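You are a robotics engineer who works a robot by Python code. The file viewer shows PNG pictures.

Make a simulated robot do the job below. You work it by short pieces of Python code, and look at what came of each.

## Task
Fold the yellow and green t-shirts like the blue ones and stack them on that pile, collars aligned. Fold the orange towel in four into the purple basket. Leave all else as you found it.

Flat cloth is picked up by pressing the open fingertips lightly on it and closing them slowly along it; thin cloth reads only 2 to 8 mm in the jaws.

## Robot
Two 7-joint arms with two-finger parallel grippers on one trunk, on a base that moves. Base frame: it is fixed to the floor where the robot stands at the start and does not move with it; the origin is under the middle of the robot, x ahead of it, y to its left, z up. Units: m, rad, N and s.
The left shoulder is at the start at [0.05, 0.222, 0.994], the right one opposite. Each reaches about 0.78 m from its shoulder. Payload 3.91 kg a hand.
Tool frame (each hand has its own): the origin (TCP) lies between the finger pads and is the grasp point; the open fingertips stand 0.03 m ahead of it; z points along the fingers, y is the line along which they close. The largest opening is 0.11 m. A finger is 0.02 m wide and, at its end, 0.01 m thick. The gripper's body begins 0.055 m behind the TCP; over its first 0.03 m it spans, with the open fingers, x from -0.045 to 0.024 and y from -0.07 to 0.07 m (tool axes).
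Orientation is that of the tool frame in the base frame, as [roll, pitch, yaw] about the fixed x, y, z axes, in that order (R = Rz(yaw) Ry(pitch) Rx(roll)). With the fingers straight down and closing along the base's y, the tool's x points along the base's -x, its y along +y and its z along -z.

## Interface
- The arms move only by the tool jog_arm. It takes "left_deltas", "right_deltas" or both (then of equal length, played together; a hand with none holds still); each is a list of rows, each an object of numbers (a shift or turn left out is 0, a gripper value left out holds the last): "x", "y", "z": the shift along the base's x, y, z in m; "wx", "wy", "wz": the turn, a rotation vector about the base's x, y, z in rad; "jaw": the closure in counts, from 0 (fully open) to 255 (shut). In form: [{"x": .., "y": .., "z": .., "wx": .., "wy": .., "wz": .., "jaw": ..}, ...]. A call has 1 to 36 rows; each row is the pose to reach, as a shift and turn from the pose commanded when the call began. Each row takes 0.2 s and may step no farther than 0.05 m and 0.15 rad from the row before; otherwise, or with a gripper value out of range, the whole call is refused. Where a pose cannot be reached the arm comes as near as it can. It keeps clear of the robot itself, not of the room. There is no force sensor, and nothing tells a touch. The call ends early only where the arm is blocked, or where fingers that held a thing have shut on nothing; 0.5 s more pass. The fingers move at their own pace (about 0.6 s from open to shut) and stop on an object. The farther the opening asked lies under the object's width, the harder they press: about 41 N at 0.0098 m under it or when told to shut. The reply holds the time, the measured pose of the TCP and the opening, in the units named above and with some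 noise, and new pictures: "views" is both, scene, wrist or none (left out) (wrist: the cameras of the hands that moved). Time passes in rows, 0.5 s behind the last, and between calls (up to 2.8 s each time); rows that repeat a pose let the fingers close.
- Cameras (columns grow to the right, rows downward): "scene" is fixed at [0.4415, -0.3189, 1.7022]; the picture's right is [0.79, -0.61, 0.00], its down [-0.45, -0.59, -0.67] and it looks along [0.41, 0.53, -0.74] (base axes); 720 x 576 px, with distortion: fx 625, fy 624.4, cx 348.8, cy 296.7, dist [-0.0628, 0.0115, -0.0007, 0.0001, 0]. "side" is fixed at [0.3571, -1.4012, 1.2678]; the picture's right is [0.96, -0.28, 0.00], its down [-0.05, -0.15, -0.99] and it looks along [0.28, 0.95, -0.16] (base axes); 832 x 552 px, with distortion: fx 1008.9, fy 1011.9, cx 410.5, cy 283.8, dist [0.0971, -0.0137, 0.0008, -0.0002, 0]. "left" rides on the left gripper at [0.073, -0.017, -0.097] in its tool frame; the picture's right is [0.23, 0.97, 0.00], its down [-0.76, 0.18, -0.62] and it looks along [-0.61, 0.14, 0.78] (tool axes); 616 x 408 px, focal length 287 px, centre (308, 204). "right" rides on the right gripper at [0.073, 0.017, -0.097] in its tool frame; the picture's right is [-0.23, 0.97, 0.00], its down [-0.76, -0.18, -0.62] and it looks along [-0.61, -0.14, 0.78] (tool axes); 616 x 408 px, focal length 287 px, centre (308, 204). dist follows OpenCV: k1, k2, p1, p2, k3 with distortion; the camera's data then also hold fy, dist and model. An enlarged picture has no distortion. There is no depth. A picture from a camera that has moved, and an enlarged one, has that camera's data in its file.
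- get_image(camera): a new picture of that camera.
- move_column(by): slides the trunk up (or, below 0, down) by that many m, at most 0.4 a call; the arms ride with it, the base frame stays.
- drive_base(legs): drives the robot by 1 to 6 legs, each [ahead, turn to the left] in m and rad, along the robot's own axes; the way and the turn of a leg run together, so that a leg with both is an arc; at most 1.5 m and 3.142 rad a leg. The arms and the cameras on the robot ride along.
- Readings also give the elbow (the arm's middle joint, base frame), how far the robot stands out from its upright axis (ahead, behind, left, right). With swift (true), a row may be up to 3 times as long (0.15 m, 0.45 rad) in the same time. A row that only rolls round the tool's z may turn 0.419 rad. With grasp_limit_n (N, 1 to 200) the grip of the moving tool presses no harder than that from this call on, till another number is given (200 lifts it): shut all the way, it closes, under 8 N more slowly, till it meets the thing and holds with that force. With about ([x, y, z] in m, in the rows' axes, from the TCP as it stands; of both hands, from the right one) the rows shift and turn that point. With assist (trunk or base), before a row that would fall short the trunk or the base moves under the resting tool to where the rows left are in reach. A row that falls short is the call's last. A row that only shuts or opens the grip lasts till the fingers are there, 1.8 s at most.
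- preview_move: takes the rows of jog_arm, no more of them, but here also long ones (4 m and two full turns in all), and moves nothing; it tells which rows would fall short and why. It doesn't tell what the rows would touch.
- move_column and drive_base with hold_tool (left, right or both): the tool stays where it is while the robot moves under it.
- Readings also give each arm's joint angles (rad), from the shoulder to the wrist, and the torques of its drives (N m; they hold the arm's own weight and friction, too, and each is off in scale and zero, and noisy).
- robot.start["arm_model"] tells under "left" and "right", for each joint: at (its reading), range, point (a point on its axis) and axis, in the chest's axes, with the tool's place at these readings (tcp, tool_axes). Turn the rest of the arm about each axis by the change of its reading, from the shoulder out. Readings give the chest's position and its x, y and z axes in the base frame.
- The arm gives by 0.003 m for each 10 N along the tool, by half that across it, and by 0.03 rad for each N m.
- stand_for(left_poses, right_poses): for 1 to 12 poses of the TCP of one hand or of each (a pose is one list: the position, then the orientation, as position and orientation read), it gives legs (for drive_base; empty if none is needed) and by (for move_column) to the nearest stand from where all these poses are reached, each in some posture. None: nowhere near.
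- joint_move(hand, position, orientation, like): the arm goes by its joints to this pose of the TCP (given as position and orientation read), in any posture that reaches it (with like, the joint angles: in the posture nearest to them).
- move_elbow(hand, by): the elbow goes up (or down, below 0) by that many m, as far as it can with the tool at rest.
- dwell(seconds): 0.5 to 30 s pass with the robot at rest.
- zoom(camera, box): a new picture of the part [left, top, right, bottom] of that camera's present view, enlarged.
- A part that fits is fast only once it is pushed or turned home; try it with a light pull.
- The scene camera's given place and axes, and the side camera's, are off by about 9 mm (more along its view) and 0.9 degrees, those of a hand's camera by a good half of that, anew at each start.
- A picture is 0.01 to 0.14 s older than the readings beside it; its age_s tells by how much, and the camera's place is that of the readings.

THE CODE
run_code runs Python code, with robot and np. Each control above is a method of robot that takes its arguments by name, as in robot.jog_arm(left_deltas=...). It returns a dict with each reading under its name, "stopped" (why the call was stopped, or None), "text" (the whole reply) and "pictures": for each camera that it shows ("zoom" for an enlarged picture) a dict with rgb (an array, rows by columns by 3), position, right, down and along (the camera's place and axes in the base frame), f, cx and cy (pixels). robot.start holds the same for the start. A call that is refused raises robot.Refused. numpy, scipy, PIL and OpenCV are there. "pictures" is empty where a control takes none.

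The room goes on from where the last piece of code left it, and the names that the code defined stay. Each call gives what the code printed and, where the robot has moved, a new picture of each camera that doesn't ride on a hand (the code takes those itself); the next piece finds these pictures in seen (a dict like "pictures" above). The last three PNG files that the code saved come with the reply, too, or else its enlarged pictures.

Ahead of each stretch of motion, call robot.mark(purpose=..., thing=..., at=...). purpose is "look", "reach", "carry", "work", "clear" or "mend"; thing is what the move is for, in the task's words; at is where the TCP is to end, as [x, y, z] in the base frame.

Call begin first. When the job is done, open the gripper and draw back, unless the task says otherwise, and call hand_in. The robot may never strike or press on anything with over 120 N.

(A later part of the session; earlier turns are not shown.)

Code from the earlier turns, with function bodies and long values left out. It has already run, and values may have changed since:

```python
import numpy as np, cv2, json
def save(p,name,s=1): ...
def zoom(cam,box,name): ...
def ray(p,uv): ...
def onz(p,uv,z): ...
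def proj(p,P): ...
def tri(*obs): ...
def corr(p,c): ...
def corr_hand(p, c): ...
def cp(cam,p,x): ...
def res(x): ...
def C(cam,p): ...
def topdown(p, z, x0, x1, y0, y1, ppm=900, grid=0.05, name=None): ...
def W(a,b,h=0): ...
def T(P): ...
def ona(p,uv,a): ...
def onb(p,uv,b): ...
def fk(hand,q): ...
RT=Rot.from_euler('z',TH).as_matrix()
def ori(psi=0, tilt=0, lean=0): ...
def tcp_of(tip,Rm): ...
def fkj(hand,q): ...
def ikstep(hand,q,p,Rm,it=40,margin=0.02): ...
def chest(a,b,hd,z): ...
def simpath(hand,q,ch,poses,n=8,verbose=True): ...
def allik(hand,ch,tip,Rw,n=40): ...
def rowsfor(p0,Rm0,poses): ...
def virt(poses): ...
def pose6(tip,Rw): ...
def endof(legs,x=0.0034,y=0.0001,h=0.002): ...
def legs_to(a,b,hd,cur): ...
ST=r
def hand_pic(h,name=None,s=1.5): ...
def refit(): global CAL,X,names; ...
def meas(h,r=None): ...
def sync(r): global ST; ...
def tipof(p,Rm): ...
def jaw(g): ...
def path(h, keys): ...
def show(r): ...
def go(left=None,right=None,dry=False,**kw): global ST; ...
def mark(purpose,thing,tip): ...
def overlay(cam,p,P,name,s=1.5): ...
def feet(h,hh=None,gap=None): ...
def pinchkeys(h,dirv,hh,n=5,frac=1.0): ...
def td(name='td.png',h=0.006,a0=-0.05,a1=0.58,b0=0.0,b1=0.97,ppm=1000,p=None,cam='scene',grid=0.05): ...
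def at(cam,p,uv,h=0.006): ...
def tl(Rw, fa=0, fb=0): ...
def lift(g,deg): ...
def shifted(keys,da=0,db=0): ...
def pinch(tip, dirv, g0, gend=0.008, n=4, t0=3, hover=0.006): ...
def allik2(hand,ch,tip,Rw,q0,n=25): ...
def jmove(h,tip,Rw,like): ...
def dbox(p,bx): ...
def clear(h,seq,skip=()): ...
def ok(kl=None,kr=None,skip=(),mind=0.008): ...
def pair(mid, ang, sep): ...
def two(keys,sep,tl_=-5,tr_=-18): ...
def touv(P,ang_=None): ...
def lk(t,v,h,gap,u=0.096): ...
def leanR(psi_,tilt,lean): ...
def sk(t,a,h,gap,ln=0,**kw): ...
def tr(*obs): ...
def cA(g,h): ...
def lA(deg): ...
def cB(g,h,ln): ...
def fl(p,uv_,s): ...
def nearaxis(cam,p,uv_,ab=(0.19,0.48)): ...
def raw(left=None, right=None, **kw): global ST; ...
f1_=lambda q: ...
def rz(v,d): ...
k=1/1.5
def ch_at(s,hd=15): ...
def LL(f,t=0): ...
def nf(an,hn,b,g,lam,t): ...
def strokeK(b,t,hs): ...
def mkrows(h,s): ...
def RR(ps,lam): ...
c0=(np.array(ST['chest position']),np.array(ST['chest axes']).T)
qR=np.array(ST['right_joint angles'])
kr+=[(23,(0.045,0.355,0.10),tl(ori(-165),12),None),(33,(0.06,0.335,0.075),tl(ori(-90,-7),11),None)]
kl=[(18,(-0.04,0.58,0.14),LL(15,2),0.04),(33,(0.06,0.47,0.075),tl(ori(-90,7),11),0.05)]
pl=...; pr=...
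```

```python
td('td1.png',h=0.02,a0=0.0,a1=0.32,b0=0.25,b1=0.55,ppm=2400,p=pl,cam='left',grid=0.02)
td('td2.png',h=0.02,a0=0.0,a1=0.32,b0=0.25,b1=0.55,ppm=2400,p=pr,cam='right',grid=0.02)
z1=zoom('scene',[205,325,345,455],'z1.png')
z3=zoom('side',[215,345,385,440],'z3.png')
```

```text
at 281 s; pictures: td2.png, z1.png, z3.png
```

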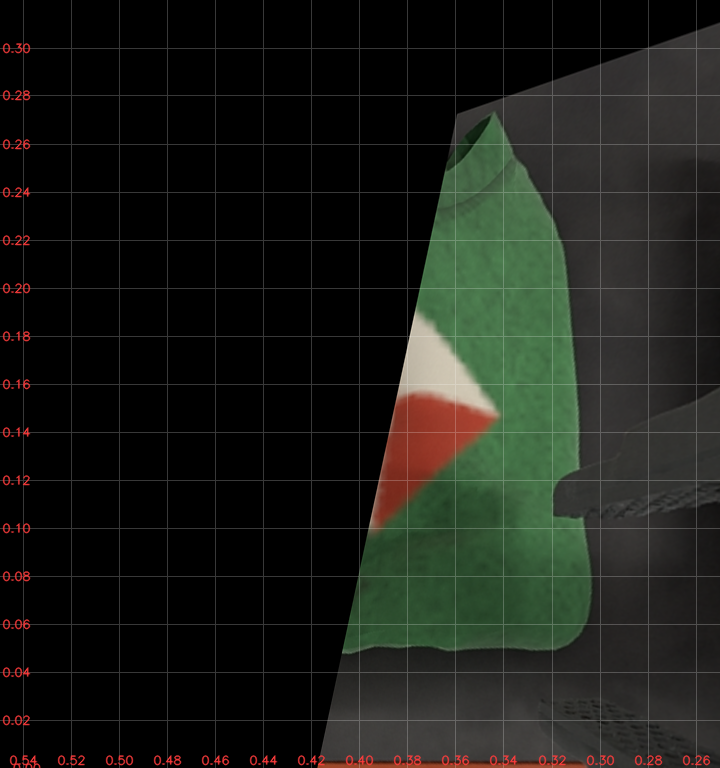

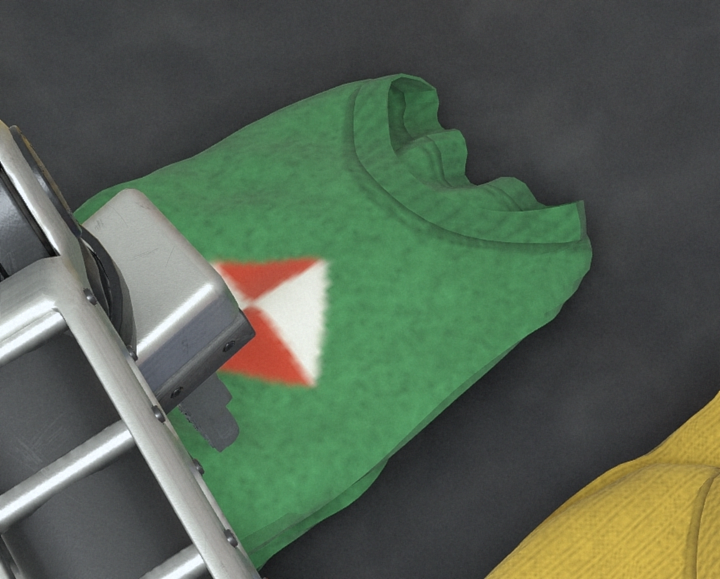

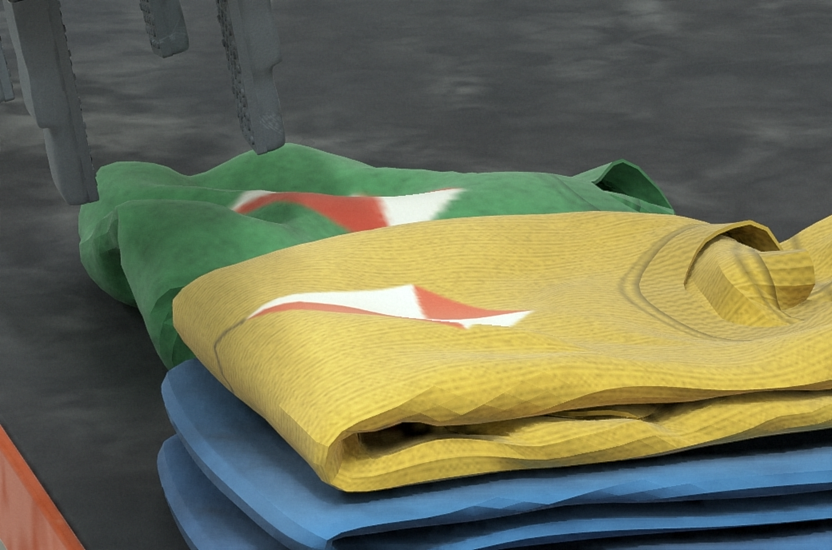

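View /tmp/td1.png

```text
The path /tmp/td1.png does not exist. Please provide a valid path.
```

```python
import os; print(os.getcwd())
td('td1.png',h=0.022,a0=0.0,a1=0.32,b0=0.25,b1=0.55,ppm=2400,p=pl,cam='left',grid=0.02)
print('cornerR',tr(('left',pl,(392*k,390*k)),('right',pr,(445*k,243*k))))
print('centre',tr(('left',pl,(400*k,300*k)),('right',pr,(372*k,8*k))))
print('cornerL',tr(('left',pl,(440*k,165*k)),('side',z3,(98,168))),tr(('left',pl,(404*k,250*k)),('side',z3,(80,240))))
print('logo tip',tr(('scene',z1,(327,260)),('side',z3,(466,189))),'logoR',tr(('scene',z1,(316,386)),('right',pr,(637*k,122*k))))
print('collarL',tr(('scene',z1,(400,75)),('side',z3,(622,160))))
zl=zoom('left',[240,85,520,275],'zl.png')
```

```text
/workdir/runs/start0
cornerR (array([0.053, 0.318, 0.036]), [0.0009, 0.0009])
centre (array([0.049, 0.403, 0.037]), [0.0001, 0.0001])
cornerL (array([0.06 , 0.478, 0.039]), [0.0054, 0.0054]) (array([0.048, 0.428, 0.028]), [0.0003, 0.0003])
logo tip (array([0.171, 0.381, 0.046]), [0.0001, 0.0001]) logoR (array([0.138, 0.346, 0.037]), [0.0, 0.0])
collarL (array([0.246, 0.436, 0.037]), [0.0023, 0.0023])
at 281 s; pictures: td1.png, zl.png
```

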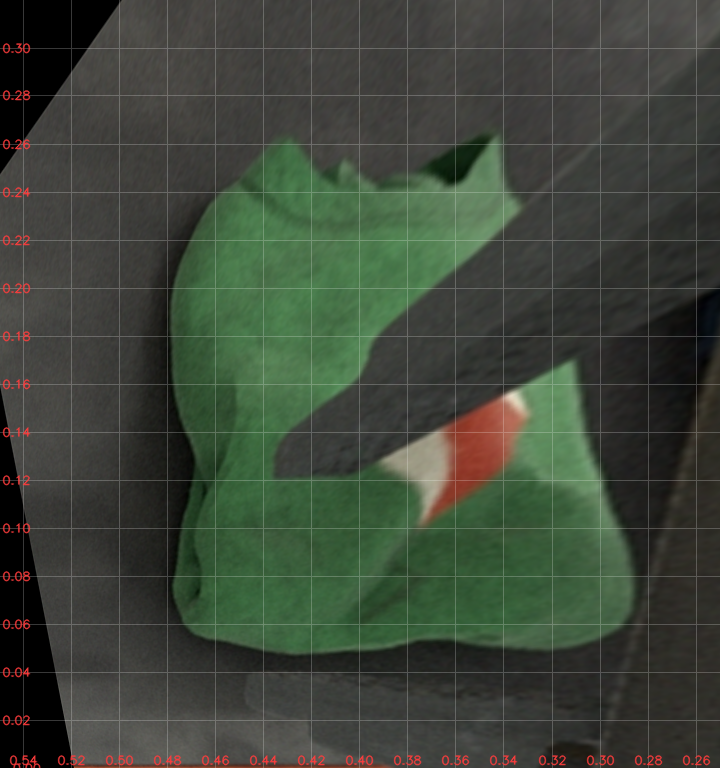

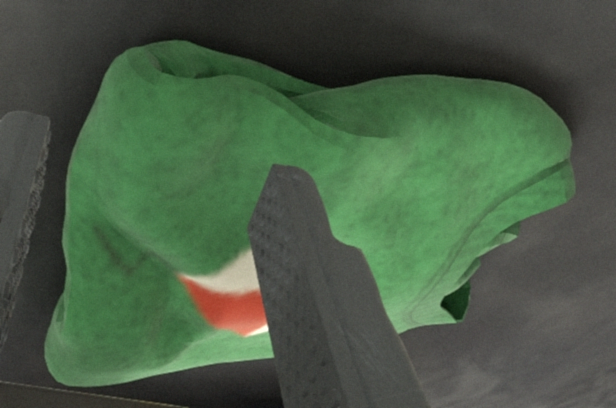

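```python
def foldpinch(c_,Rg):
    c_=np.array(c_); K=[(2,c_+[-0.008,0,0.034],Rg,0.05),(4,c_+[-0.002,0,0.008],None,0.05),(5,c_,None,0.05),(6,c_+[0.002,0,0.0003],None,0.05)]
    for i,g in enumerate([0.042,0.034,0.026,0.018,0.0]):
        f=min(1,(i+1.7)/5); K.append((7+i,c_+np.array([0.0185,0,0.0025])*f,None,g))
    return K+[(12,None,None,0.0)]
kl=foldpinch((0.075,0.456,0.012),tl(ori(-90,7),11)); kr=foldpinch((0.0735,0.332,0.012),tl(ori(-90,-7),11))
if ok(kl,kr):
    mark('mend','green t-shirt',(0.092,0.332,0.014))
    r=go(kl,kr)
    if min(r['left_finger_gap'],r['right_finger_gap'])>0.003:
        kl,kr=two([(3,(0.095,0.394,0.06),90,dict(lean=-14)),(7,(0.11,0.394,0.16),90,dict(lean=-18,sep=0.127)),(11,(0.12,0.394,0.26),90,dict(lean=-20,sep=0.131))],0.124,7,-7)
        if ok(kl,kr):
            mark('mend','green t-shirt',kr[-1][1]); r=go(kl,kr)
    pl=hand_pic('left','l.png'); z3=zoom('side',[200,220,420,420],'z3.png'); z1=zoom('scene',[140,260,360,470],'z1.png')
```

```text
t 284.4 stopped None
left tip [0.093  0.4561 0.0155] cmd [0.0935 0.456  0.0145] gap 0.0082 elb [-0.17  0.64  0.32] q [ 1.68  0.17 -2.01  1.18  1.82 -1.   -0.89] tq [9.22, 0.21, 6.25, -1.85, -0.08, 0.25, 0.06]
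right tip [0.0922 0.3319 0.0164] cmd [0.092  0.332  0.0145] gap 0.0078 elb [-0.05  0.03  0.24] q [ 1.33  0.55 -1.45  1.58 -1.92  1.39 -0.29] tq [12.54, 1.34, 4.59, 2.76, 0.09, -0.08, 0.28]
chest [-0.441  0.303  0.297]
t 288.0 stopped None
left tip [0.1199 0.4592 0.2593] cmd [0.12   0.4595 0.26  ] gap 0.0082 elb [-0.2   0.63  0.43] q [ 2.05  0.17 -1.83  1.06  1.96 -1.31 -0.99] tq [9.54, 1.69, 6.59, -3.35, -0.13, 0.31, 0.03]
right tip [0.1197 0.3282 0.2615] cmd [0.12   0.3285 0.262 ] gap 0.0078 elb [-0.05  0.05  0.35] q [ 1.75  0.49 -1.27  1.47 -1.74  1.74 -0.39] tq [13.82, 1.31, 5.21, 1.48, -0.27, -0.37, 0.27]
chest [-0.441  0.303  0.297]
at 289 s; pictures: scene, side, l.png, z3.png, z1.png
```

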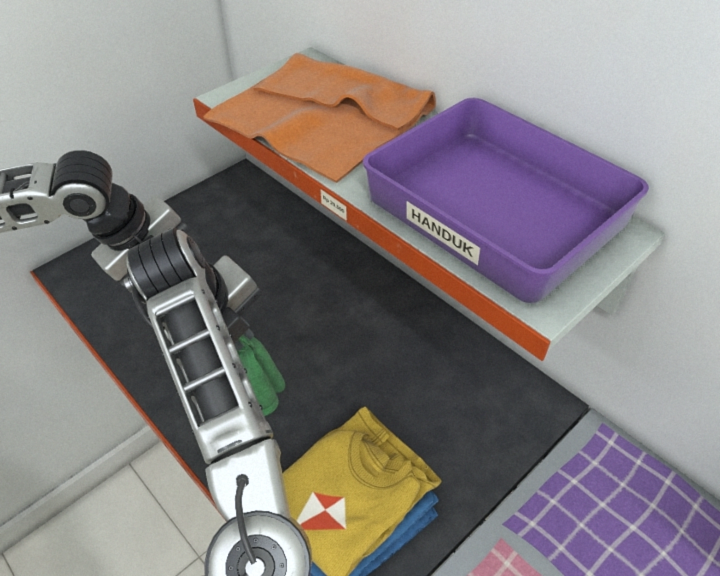

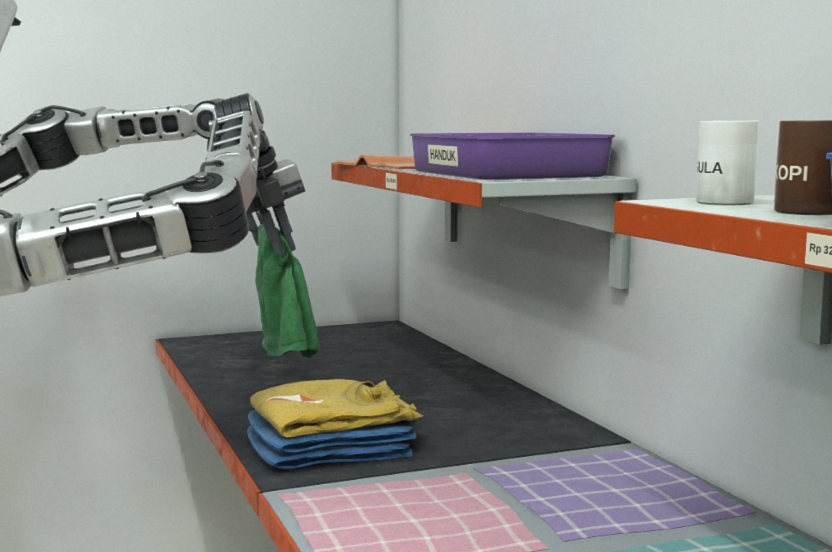

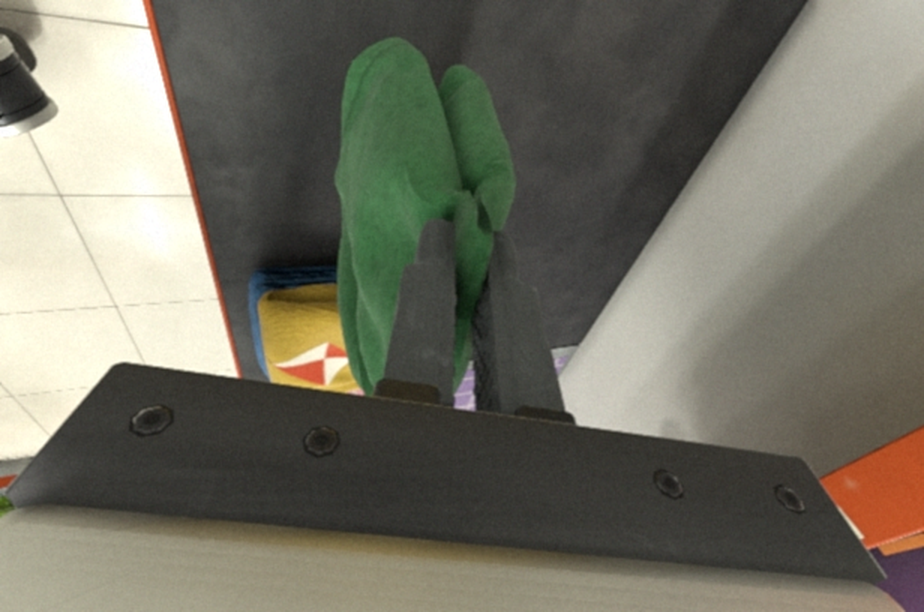

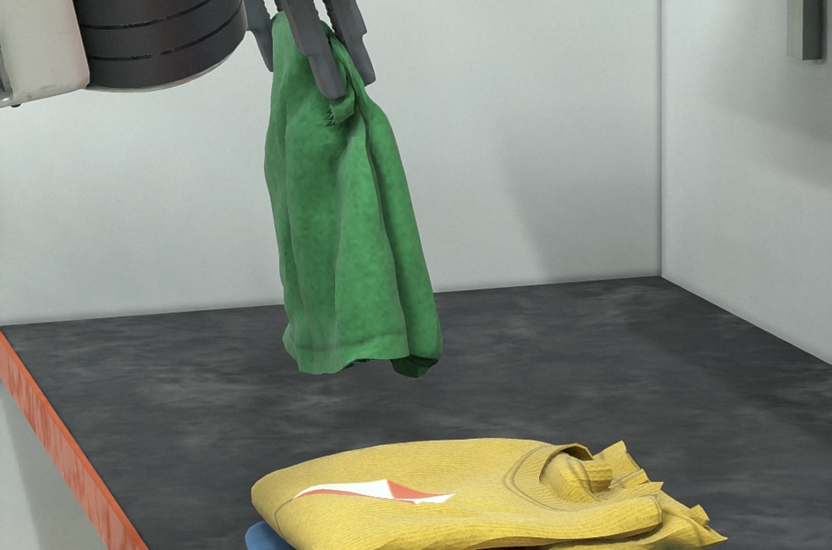

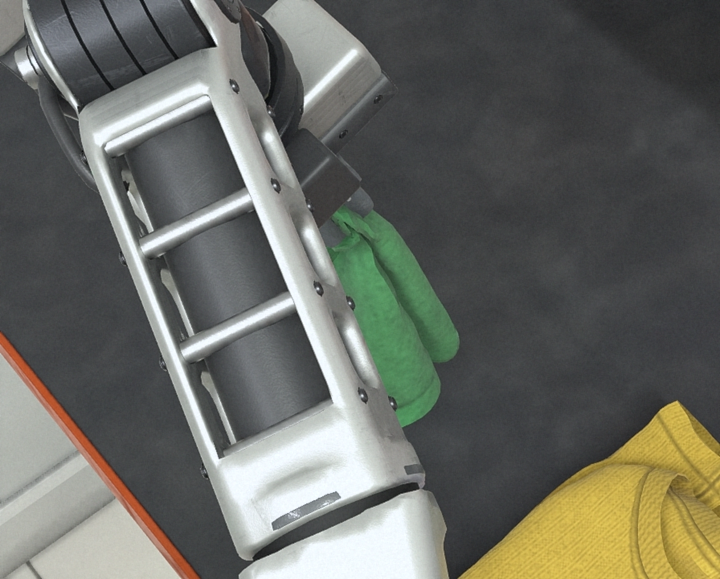

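```python
print('hem left',at('left',pl,(390*k,39*k),0.09),'collar left',at('left',pl,(458*k,66*k),0.09))
print('hem right',tr(('scene',z1,(432,405)),('side',z3,(408,355))),'collar right',tr(('scene',z1,(455,355)),('side',z3,(438,358))))
pr=hand_pic('right','r.png')
z3=zoom('side',[240,270,350,370],'z3.png')
zl=zoom('left',[180,10,400,170],'zl.png')
```

```text
hem left [0.128 0.472 0.09 ] collar left [0.172 0.463 0.09 ]
hem right (array([0.139, 0.299, 0.109]), [0.0056, 0.0056]) collar right (array([0.166, 0.321, 0.101]), [0.0017, 0.0017])
at 289 s; pictures: r.png, z3.png, zl.png
```

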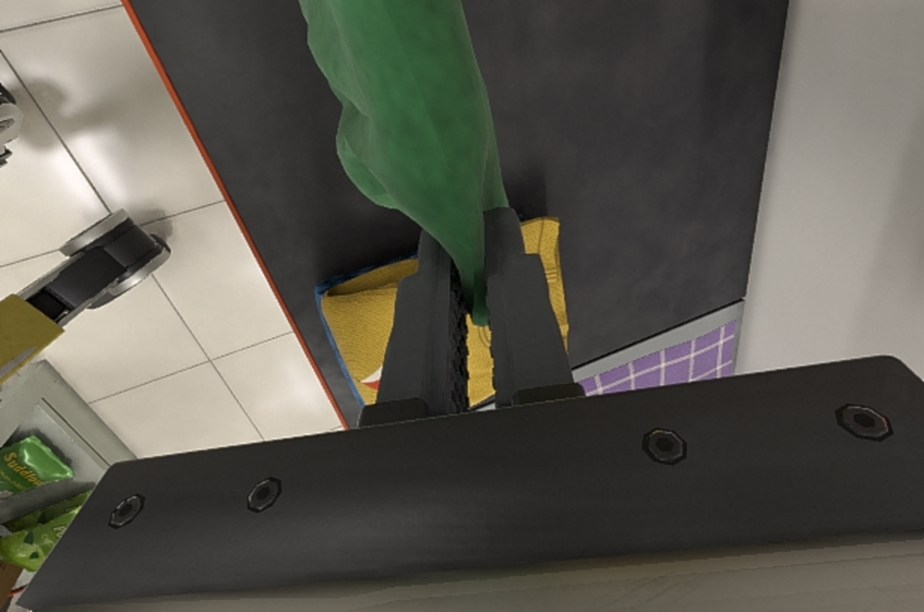

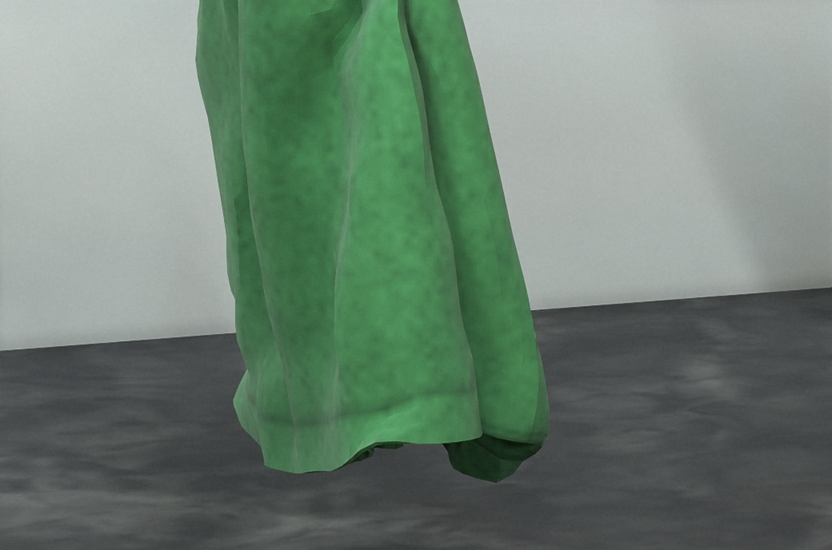

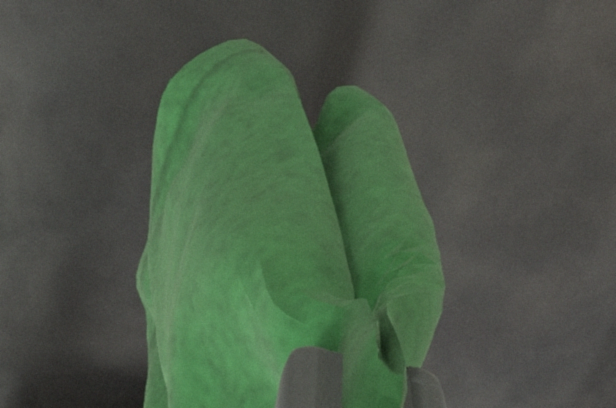

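```python
kl,kr=two([(5,(0.15,0.405,0.285),104,dict(lean=-30))],0.131,7,-7)
if ok(kl,kr):
    mark('carry','green t-shirt',(0.14,0.08,0.285))
    r=go(kl,kr)
    r=robot.drive_base(legs=[[0.0,float(np.radians(-22))]]); sync(r); show(r)
    print(np.degrees(np.arctan2(*(RT.T@np.array(r['chest axes'])[0])[1::-1])))
    z3=zoom('side',[220,200,480,480],'z3.png'); z1=zoom('scene',[240,330,480,570],'z1.png')
```

```text
t 290.6 stopped None
left tip [0.1341 0.4688 0.2848] cmd [0.1342 0.4686 0.285 ] gap 0.0082 elb [-0.22  0.63  0.45] q [ 2.15  0.19 -1.92  1.2   1.83 -1.17 -0.64] tq [9.43, 2.02, 6.49, -4.0, -0.36, 0.33, 0.02]
right tip [0.1658 0.3412 0.287 ] cmd [0.1658 0.3414 0.287 ] gap 0.0075 elb [-0.05  0.05  0.36] q [ 1.76  0.49 -1.26  1.38 -1.82  1.57 -0.71] tq [14.04, 1.38, 5.16, 1.39, -0.31, -0.49, 0.24]
chest [-0.441  0.303  0.297]
t 292.4 stopped None
left tip [0.1553 0.2414 0.2852] cmd [0.1553 0.2414 0.2852] gap 0.0082 elb [-0.11  0.52  0.45] q [ 2.15  0.19 -1.92  1.2   1.83 -1.17 -0.64] tq [9.42, 1.38, 6.85, -3.62, -0.31, 0.37, -0.04]
right tip [0.1365 0.1112 0.2871] cmd [0.1365 0.1112 0.2871] gap 0.0075 elb [-0.17 -0.08  0.36] q [ 1.76  0.49 -1.26  1.38 -1.82  1.57 -0.72] tq [15.27, 0.75, 4.97, 0.63, -0.36, -0.41, 0.34]
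chest [-0.44   0.304  0.297]
-7.024959217613302
at 294 s; pictures: scene, side, z3.png, z1.png
```

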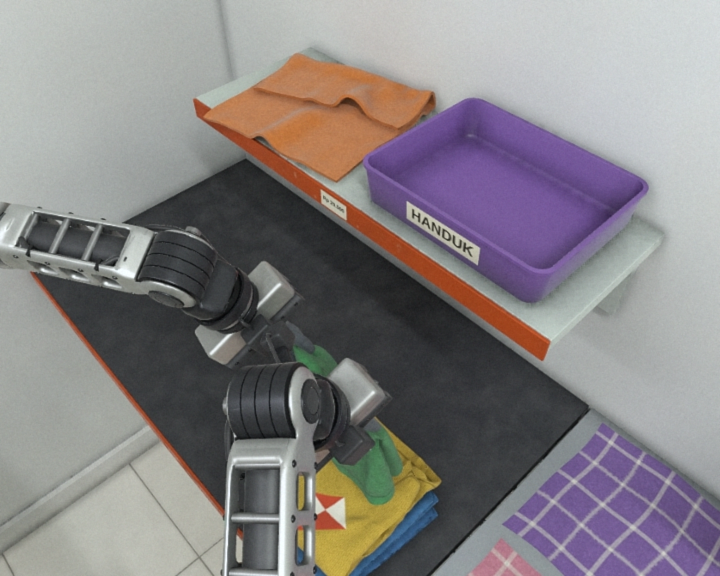

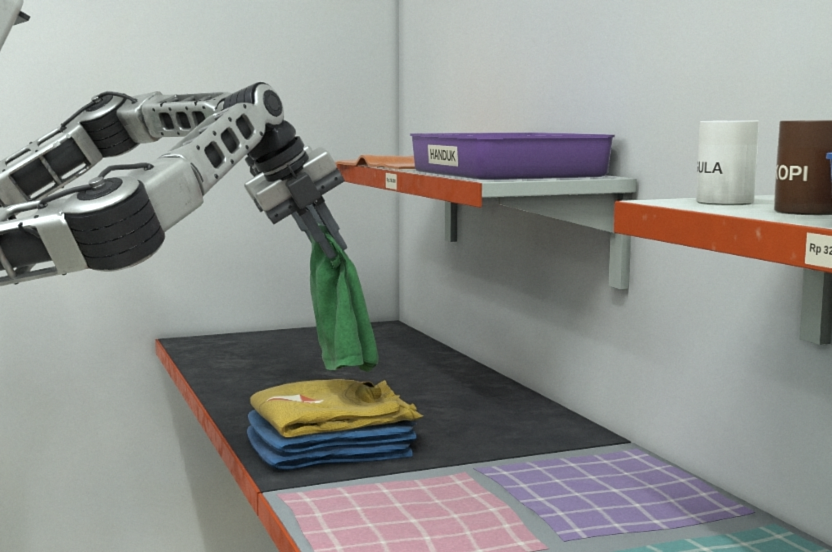

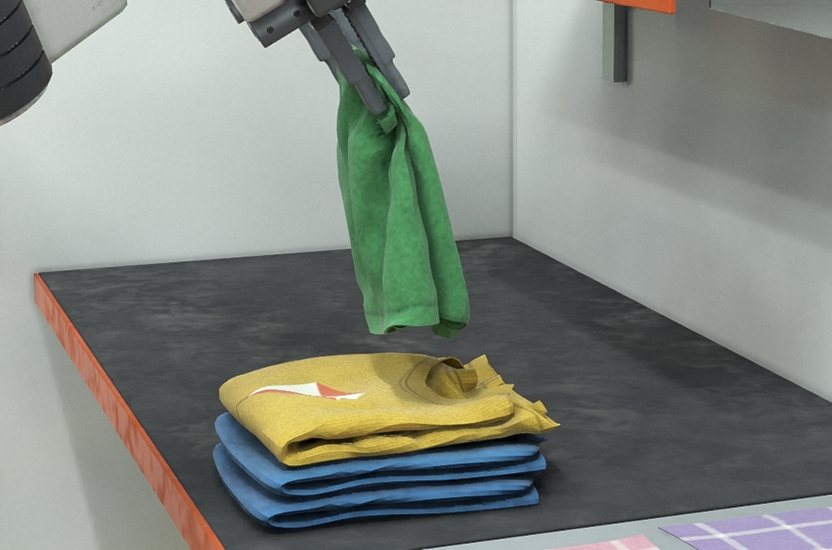

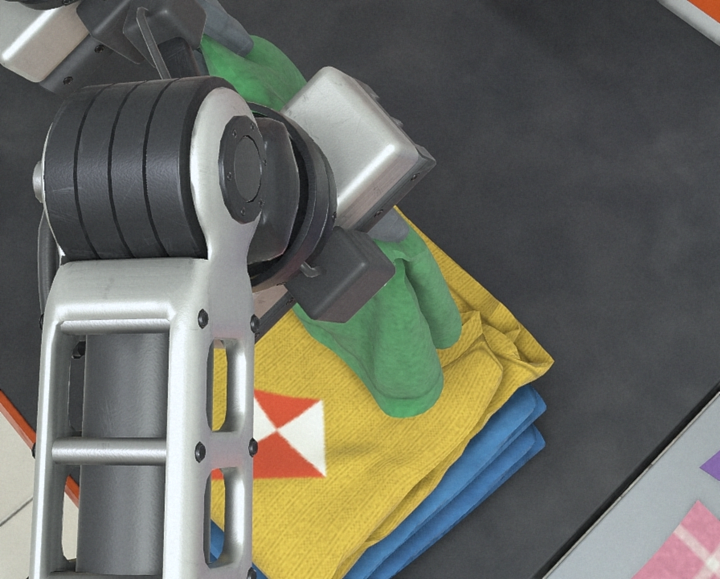

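```python
bm=0.153
keys=[(4,(0.20,0.158,0.278),88,dict(lean=-40)),(7,(0.208,bm,0.245),90,dict(lean=-43)),(10,(0.18,bm,0.21),90,dict(lean=-45)),(13,(0.14,bm,0.175),90,dict(lean=-48)),(16,(0.10,bm,0.135),90,dict(lean=-51)),(19,(0.076,bm,0.106),90,dict(lean=-54))]
kl,kr=two(keys,0.131,7,-7)
if ok(kl,kr):
    mark('carry','green t-shirt',kr[-1][1])
    r=go(kl,kr)
    z3=zoom('side',[220,310,460,480],'z3.png'); z1=zoom('scene',[250,380,470,576],'z1.png'); pl=hand_pic('left','l.png')
```

```text
t 299.0 stopped None
left tip [0.0747 0.2184 0.1058] cmd [0.076  0.2185 0.106 ] gap 0.0078 elb [-0.1   0.46  0.43] q [ 2.07 -0.04 -2.27  1.86  0.87 -1.12  0.72] tq [8.19, 2.95, 5.28, -2.95, -0.71, -0.35, 0.06]
right tip [0.0758 0.0872 0.1082] cmd [0.076  0.0875 0.108 ] gap 0.0075 elb [-0.27 -0.17  0.23] q [ 1.21  0.95 -1.37  2.11 -2.6   1.03 -0.39] tq [11.2, 2.79, 5.82, 3.13, -0.62, -0.45, 0.17]
chest [-0.44   0.303  0.297]
at 299 s; pictures: scene, side, z3.png, z1.png, l.png
```

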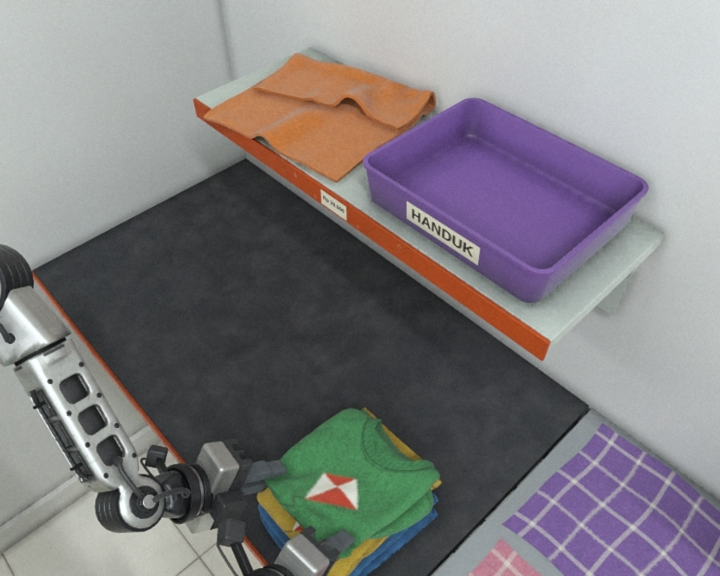

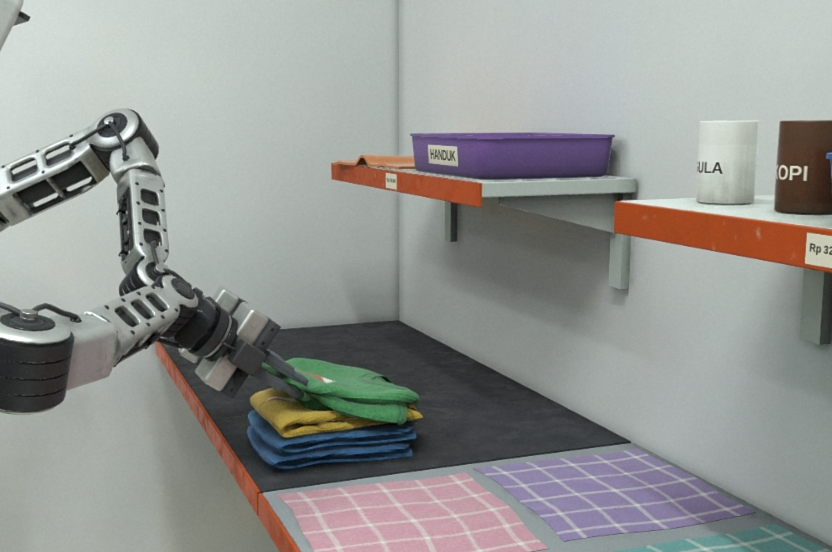

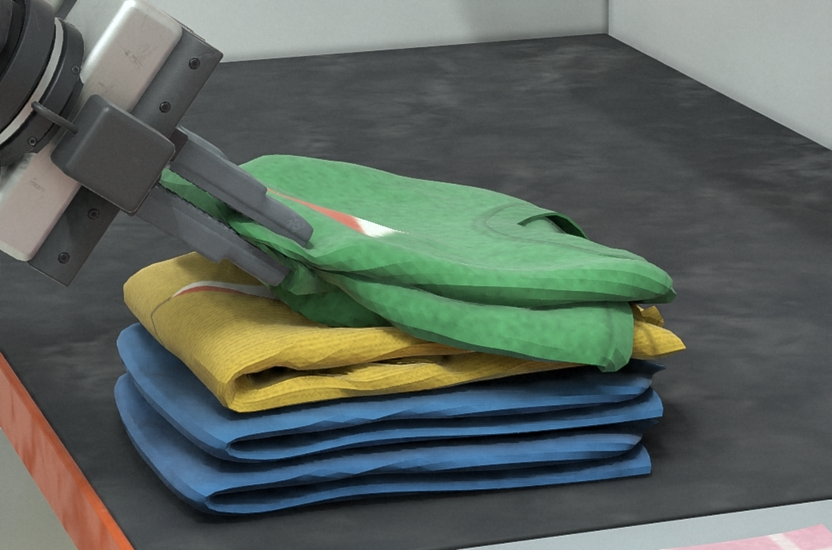

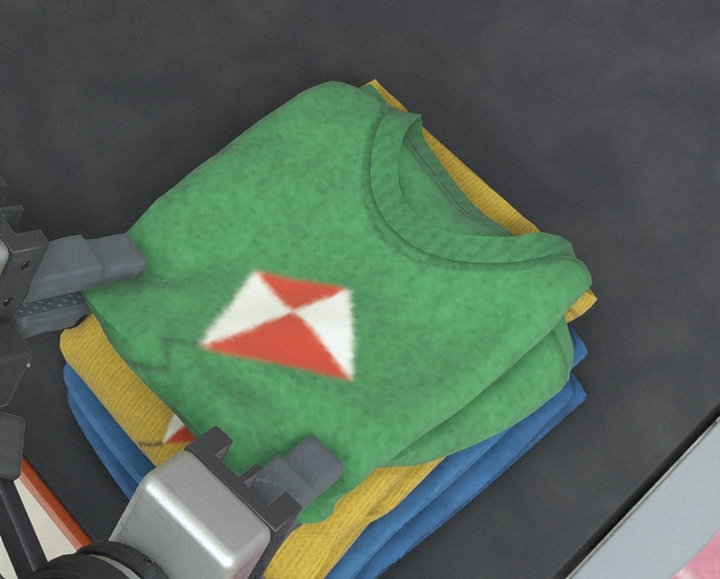

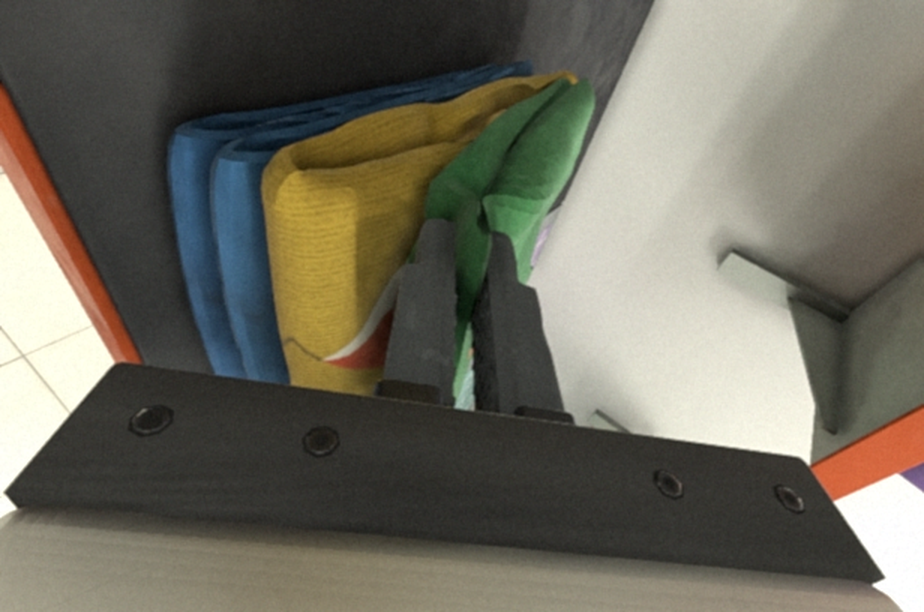

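```python
print('collar L tip',tr(('scene',z1,(421,115)),('side',z3,(553,213))))
print('collar R corner',tr(('scene',z1,(590,280)),('side',z3,(675,293))))
print('hem R corner',tr(('scene',z1,(566,378)),('side',z3,(618,368))))
print('logo R',tr(('scene',z1,(354,380)),('side',z3,(366,236))))
print('L corner',tr(('scene',z1,(333,82)),('left',pl,(585*k,82*k))))
print('blue corners',tr(('scene',z1,(586,398)),('side',z3,(650,472))),tr(('scene',z1,(587,355)),('side',z3,(662,415))))
print('yellow corner',tr(('scene',z1,(596,298)),('side',z3,(686,348))),tr(('scene',z1,(374,80)),('left',pl,(574*k,73*k))))
td('td.png',h=0.092,a0=-0.02,a1=0.32,b0=-0.02,b1=0.32,ppm=2400)
```

```text
collar L tip (array([0.236, 0.189, 0.086]), [0.006, 0.006])
collar R corner (array([0.243, 0.072, 0.077]), [0.0006, 0.0006])
hem R corner (array([0.208, 0.052, 0.052]), [0.0015, 0.0015])
logo R (array([0.115, 0.105, 0.106]), [0.0006, 0.0006])
L corner (array([0.229, 0.24 , 0.071]), [0.0005, 0.0005])
blue corners (array([0.223, 0.049, 0.006]), [0.0001, 0.0001]) (array([0.232, 0.059, 0.027]), [0.0001, 0.0001])
yellow corner (array([0.248, 0.07 , 0.052]), [0.0001, 0.0001]) (array([0.253, 0.235, 0.053]), [0.0002, 0.0002])
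at 299 s; pictures: td.png
```

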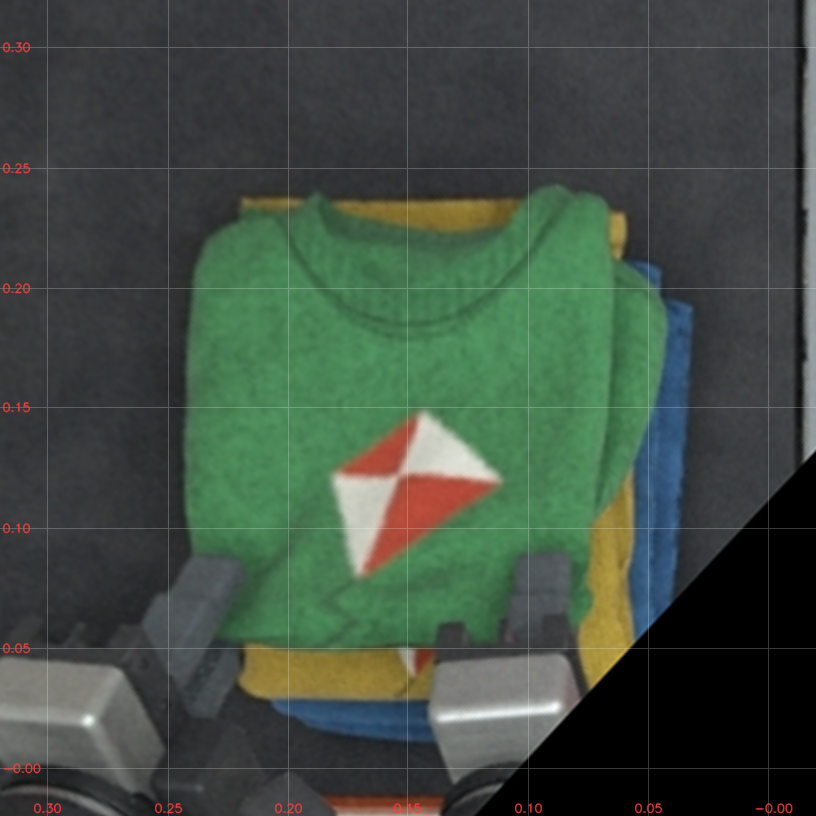

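```python
keys=[(3,(0.070,bm,0.093),90,dict(lean=-56)),(5,(0.077,bm,0.104),90,dict(lean=-56,gap=0.034)),(6,(0.075,bm,0.1045),90,dict(lean=-56,gap=0.036)),(10,(0.02,bm,0.106),90,dict(lean=-56)),(13,(-0.015,bm,0.135),90,dict(lean=-48))]
kl,kr=two(keys,0.131,7,-7)
if ok(kl,kr):
    mark('clear','green t-shirt',kr[-1][1])
    r=go(kl,kr)
    z3=zoom('side',[220,330,460,490],'z3.png'); z1=zoom('scene',[240,380,460,576],'z1.png'); pl=hand_pic('left','l.png')
```

```text
t 302.3 stopped None
left tip [-0.0161  0.2187  0.1351] cmd [-0.015   0.2185  0.135 ] gap 0.0367 elb [-0.11  0.47  0.45] q [ 2.13  0.01 -2.05  2.09  1.05 -1.3   0.73] tq [6.72, 2.19, 5.7, -2.77, -0.59, -0.3, 0.05]
right tip [-0.0163  0.0873  0.138 ] cmd [-0.015   0.0875  0.137 ] gap 0.0371 elb [-0.31 -0.2   0.26] q [ 1.29  1.11 -1.32  2.44 -2.4   1.24 -0.34] tq [9.14, 1.67, 4.58, 1.69, -0.46, -0.29, 0.17]
chest [-0.44   0.303  0.297]
at 302 s; pictures: scene, side, z3.png, z1.png, l.png
```

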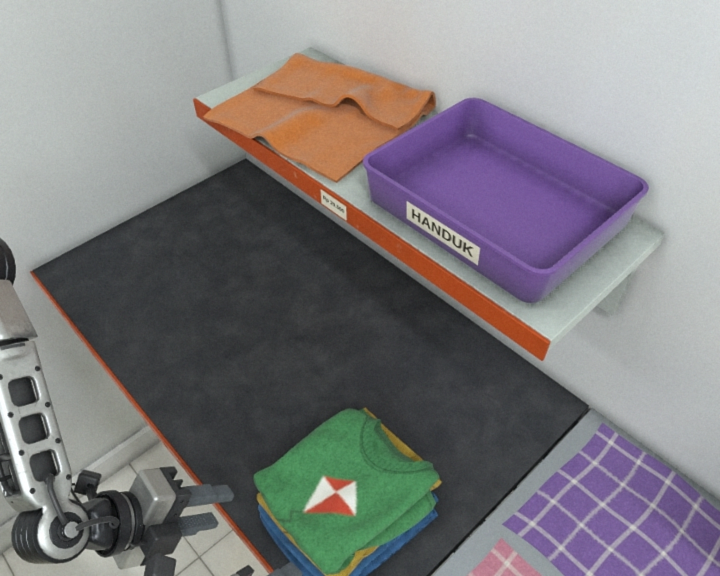

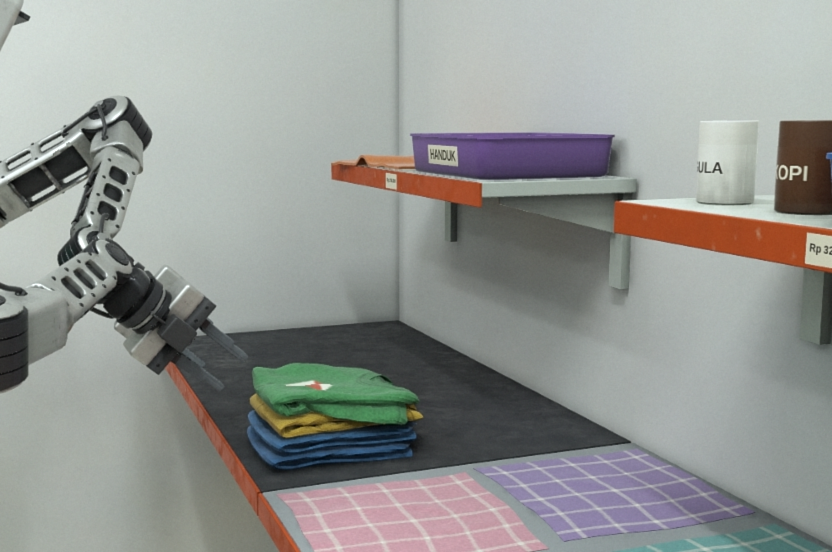

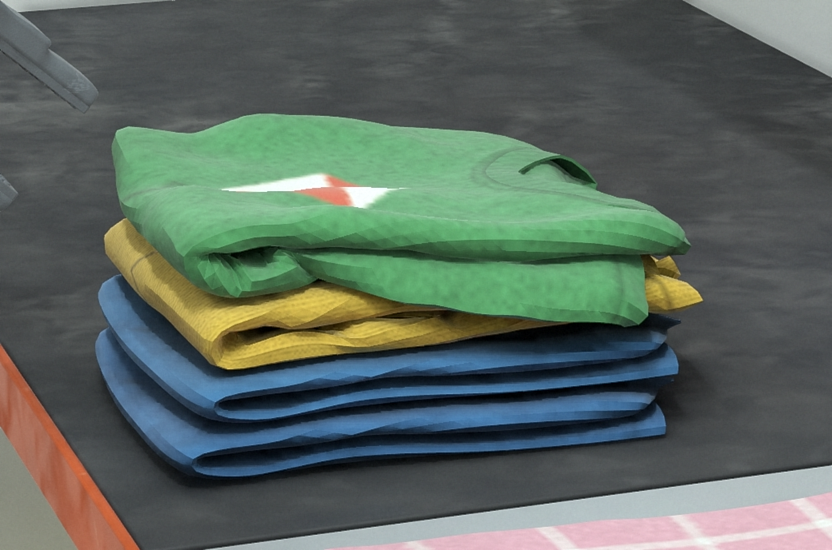

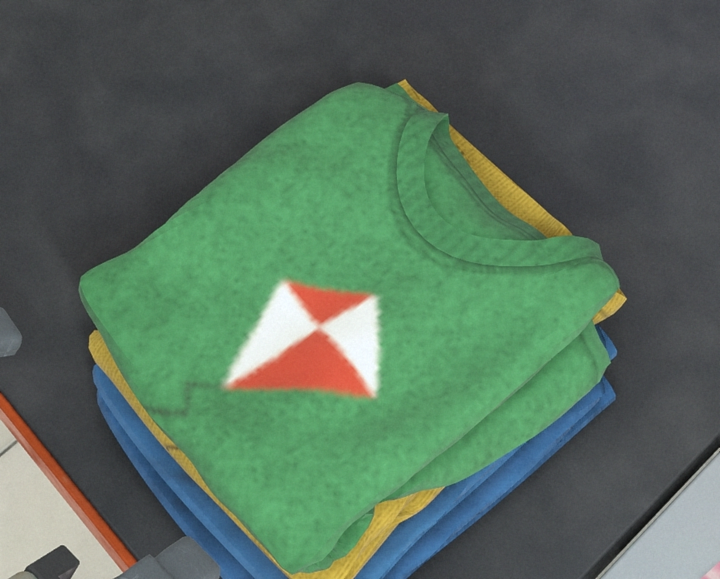

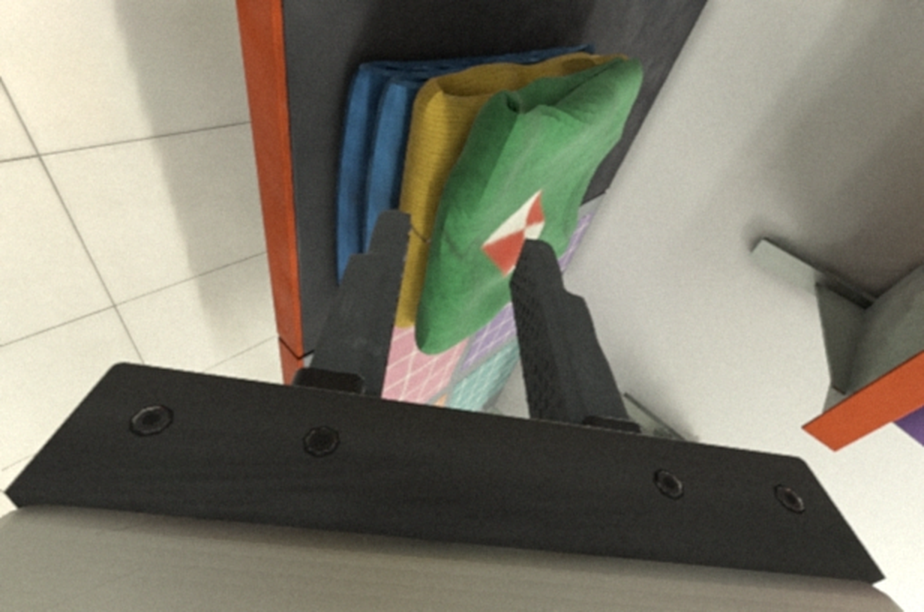

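```python
print('fold L',tr(('scene',z1,(81,284)),('side',z3,(117,133))))
print('fold R',tr(('scene',z1,(302,570)),('side',z3,(205,262))))
print('logo c',tr(('scene',z1,(318,327)),('side',z3,(336,188))))
print('collar R',tr(('scene',z1,(618,282)),('side',z3,(689,244))))
zt=zoom('scene',[185,35,455,200],'zt.png')
zs=zoom('side',[325,135,455,200],'zs.png')
td('td.png',h=0.388,a0=0.24,a1=0.60,b0=0.0,b1=0.74,ppm=1500)
```

```text
fold L (array([0.045, 0.237, 0.102]), [0.0001, 0.0001])
fold R (array([0.04 , 0.072, 0.089]), [0.0019, 0.0019])
logo c (array([0.116, 0.148, 0.093]), [0.0005, 0.0005])
collar R (array([0.242, 0.072, 0.076]), [0.0007, 0.0007])
at 302 s; pictures: zt.png, zs.png, td.png
```

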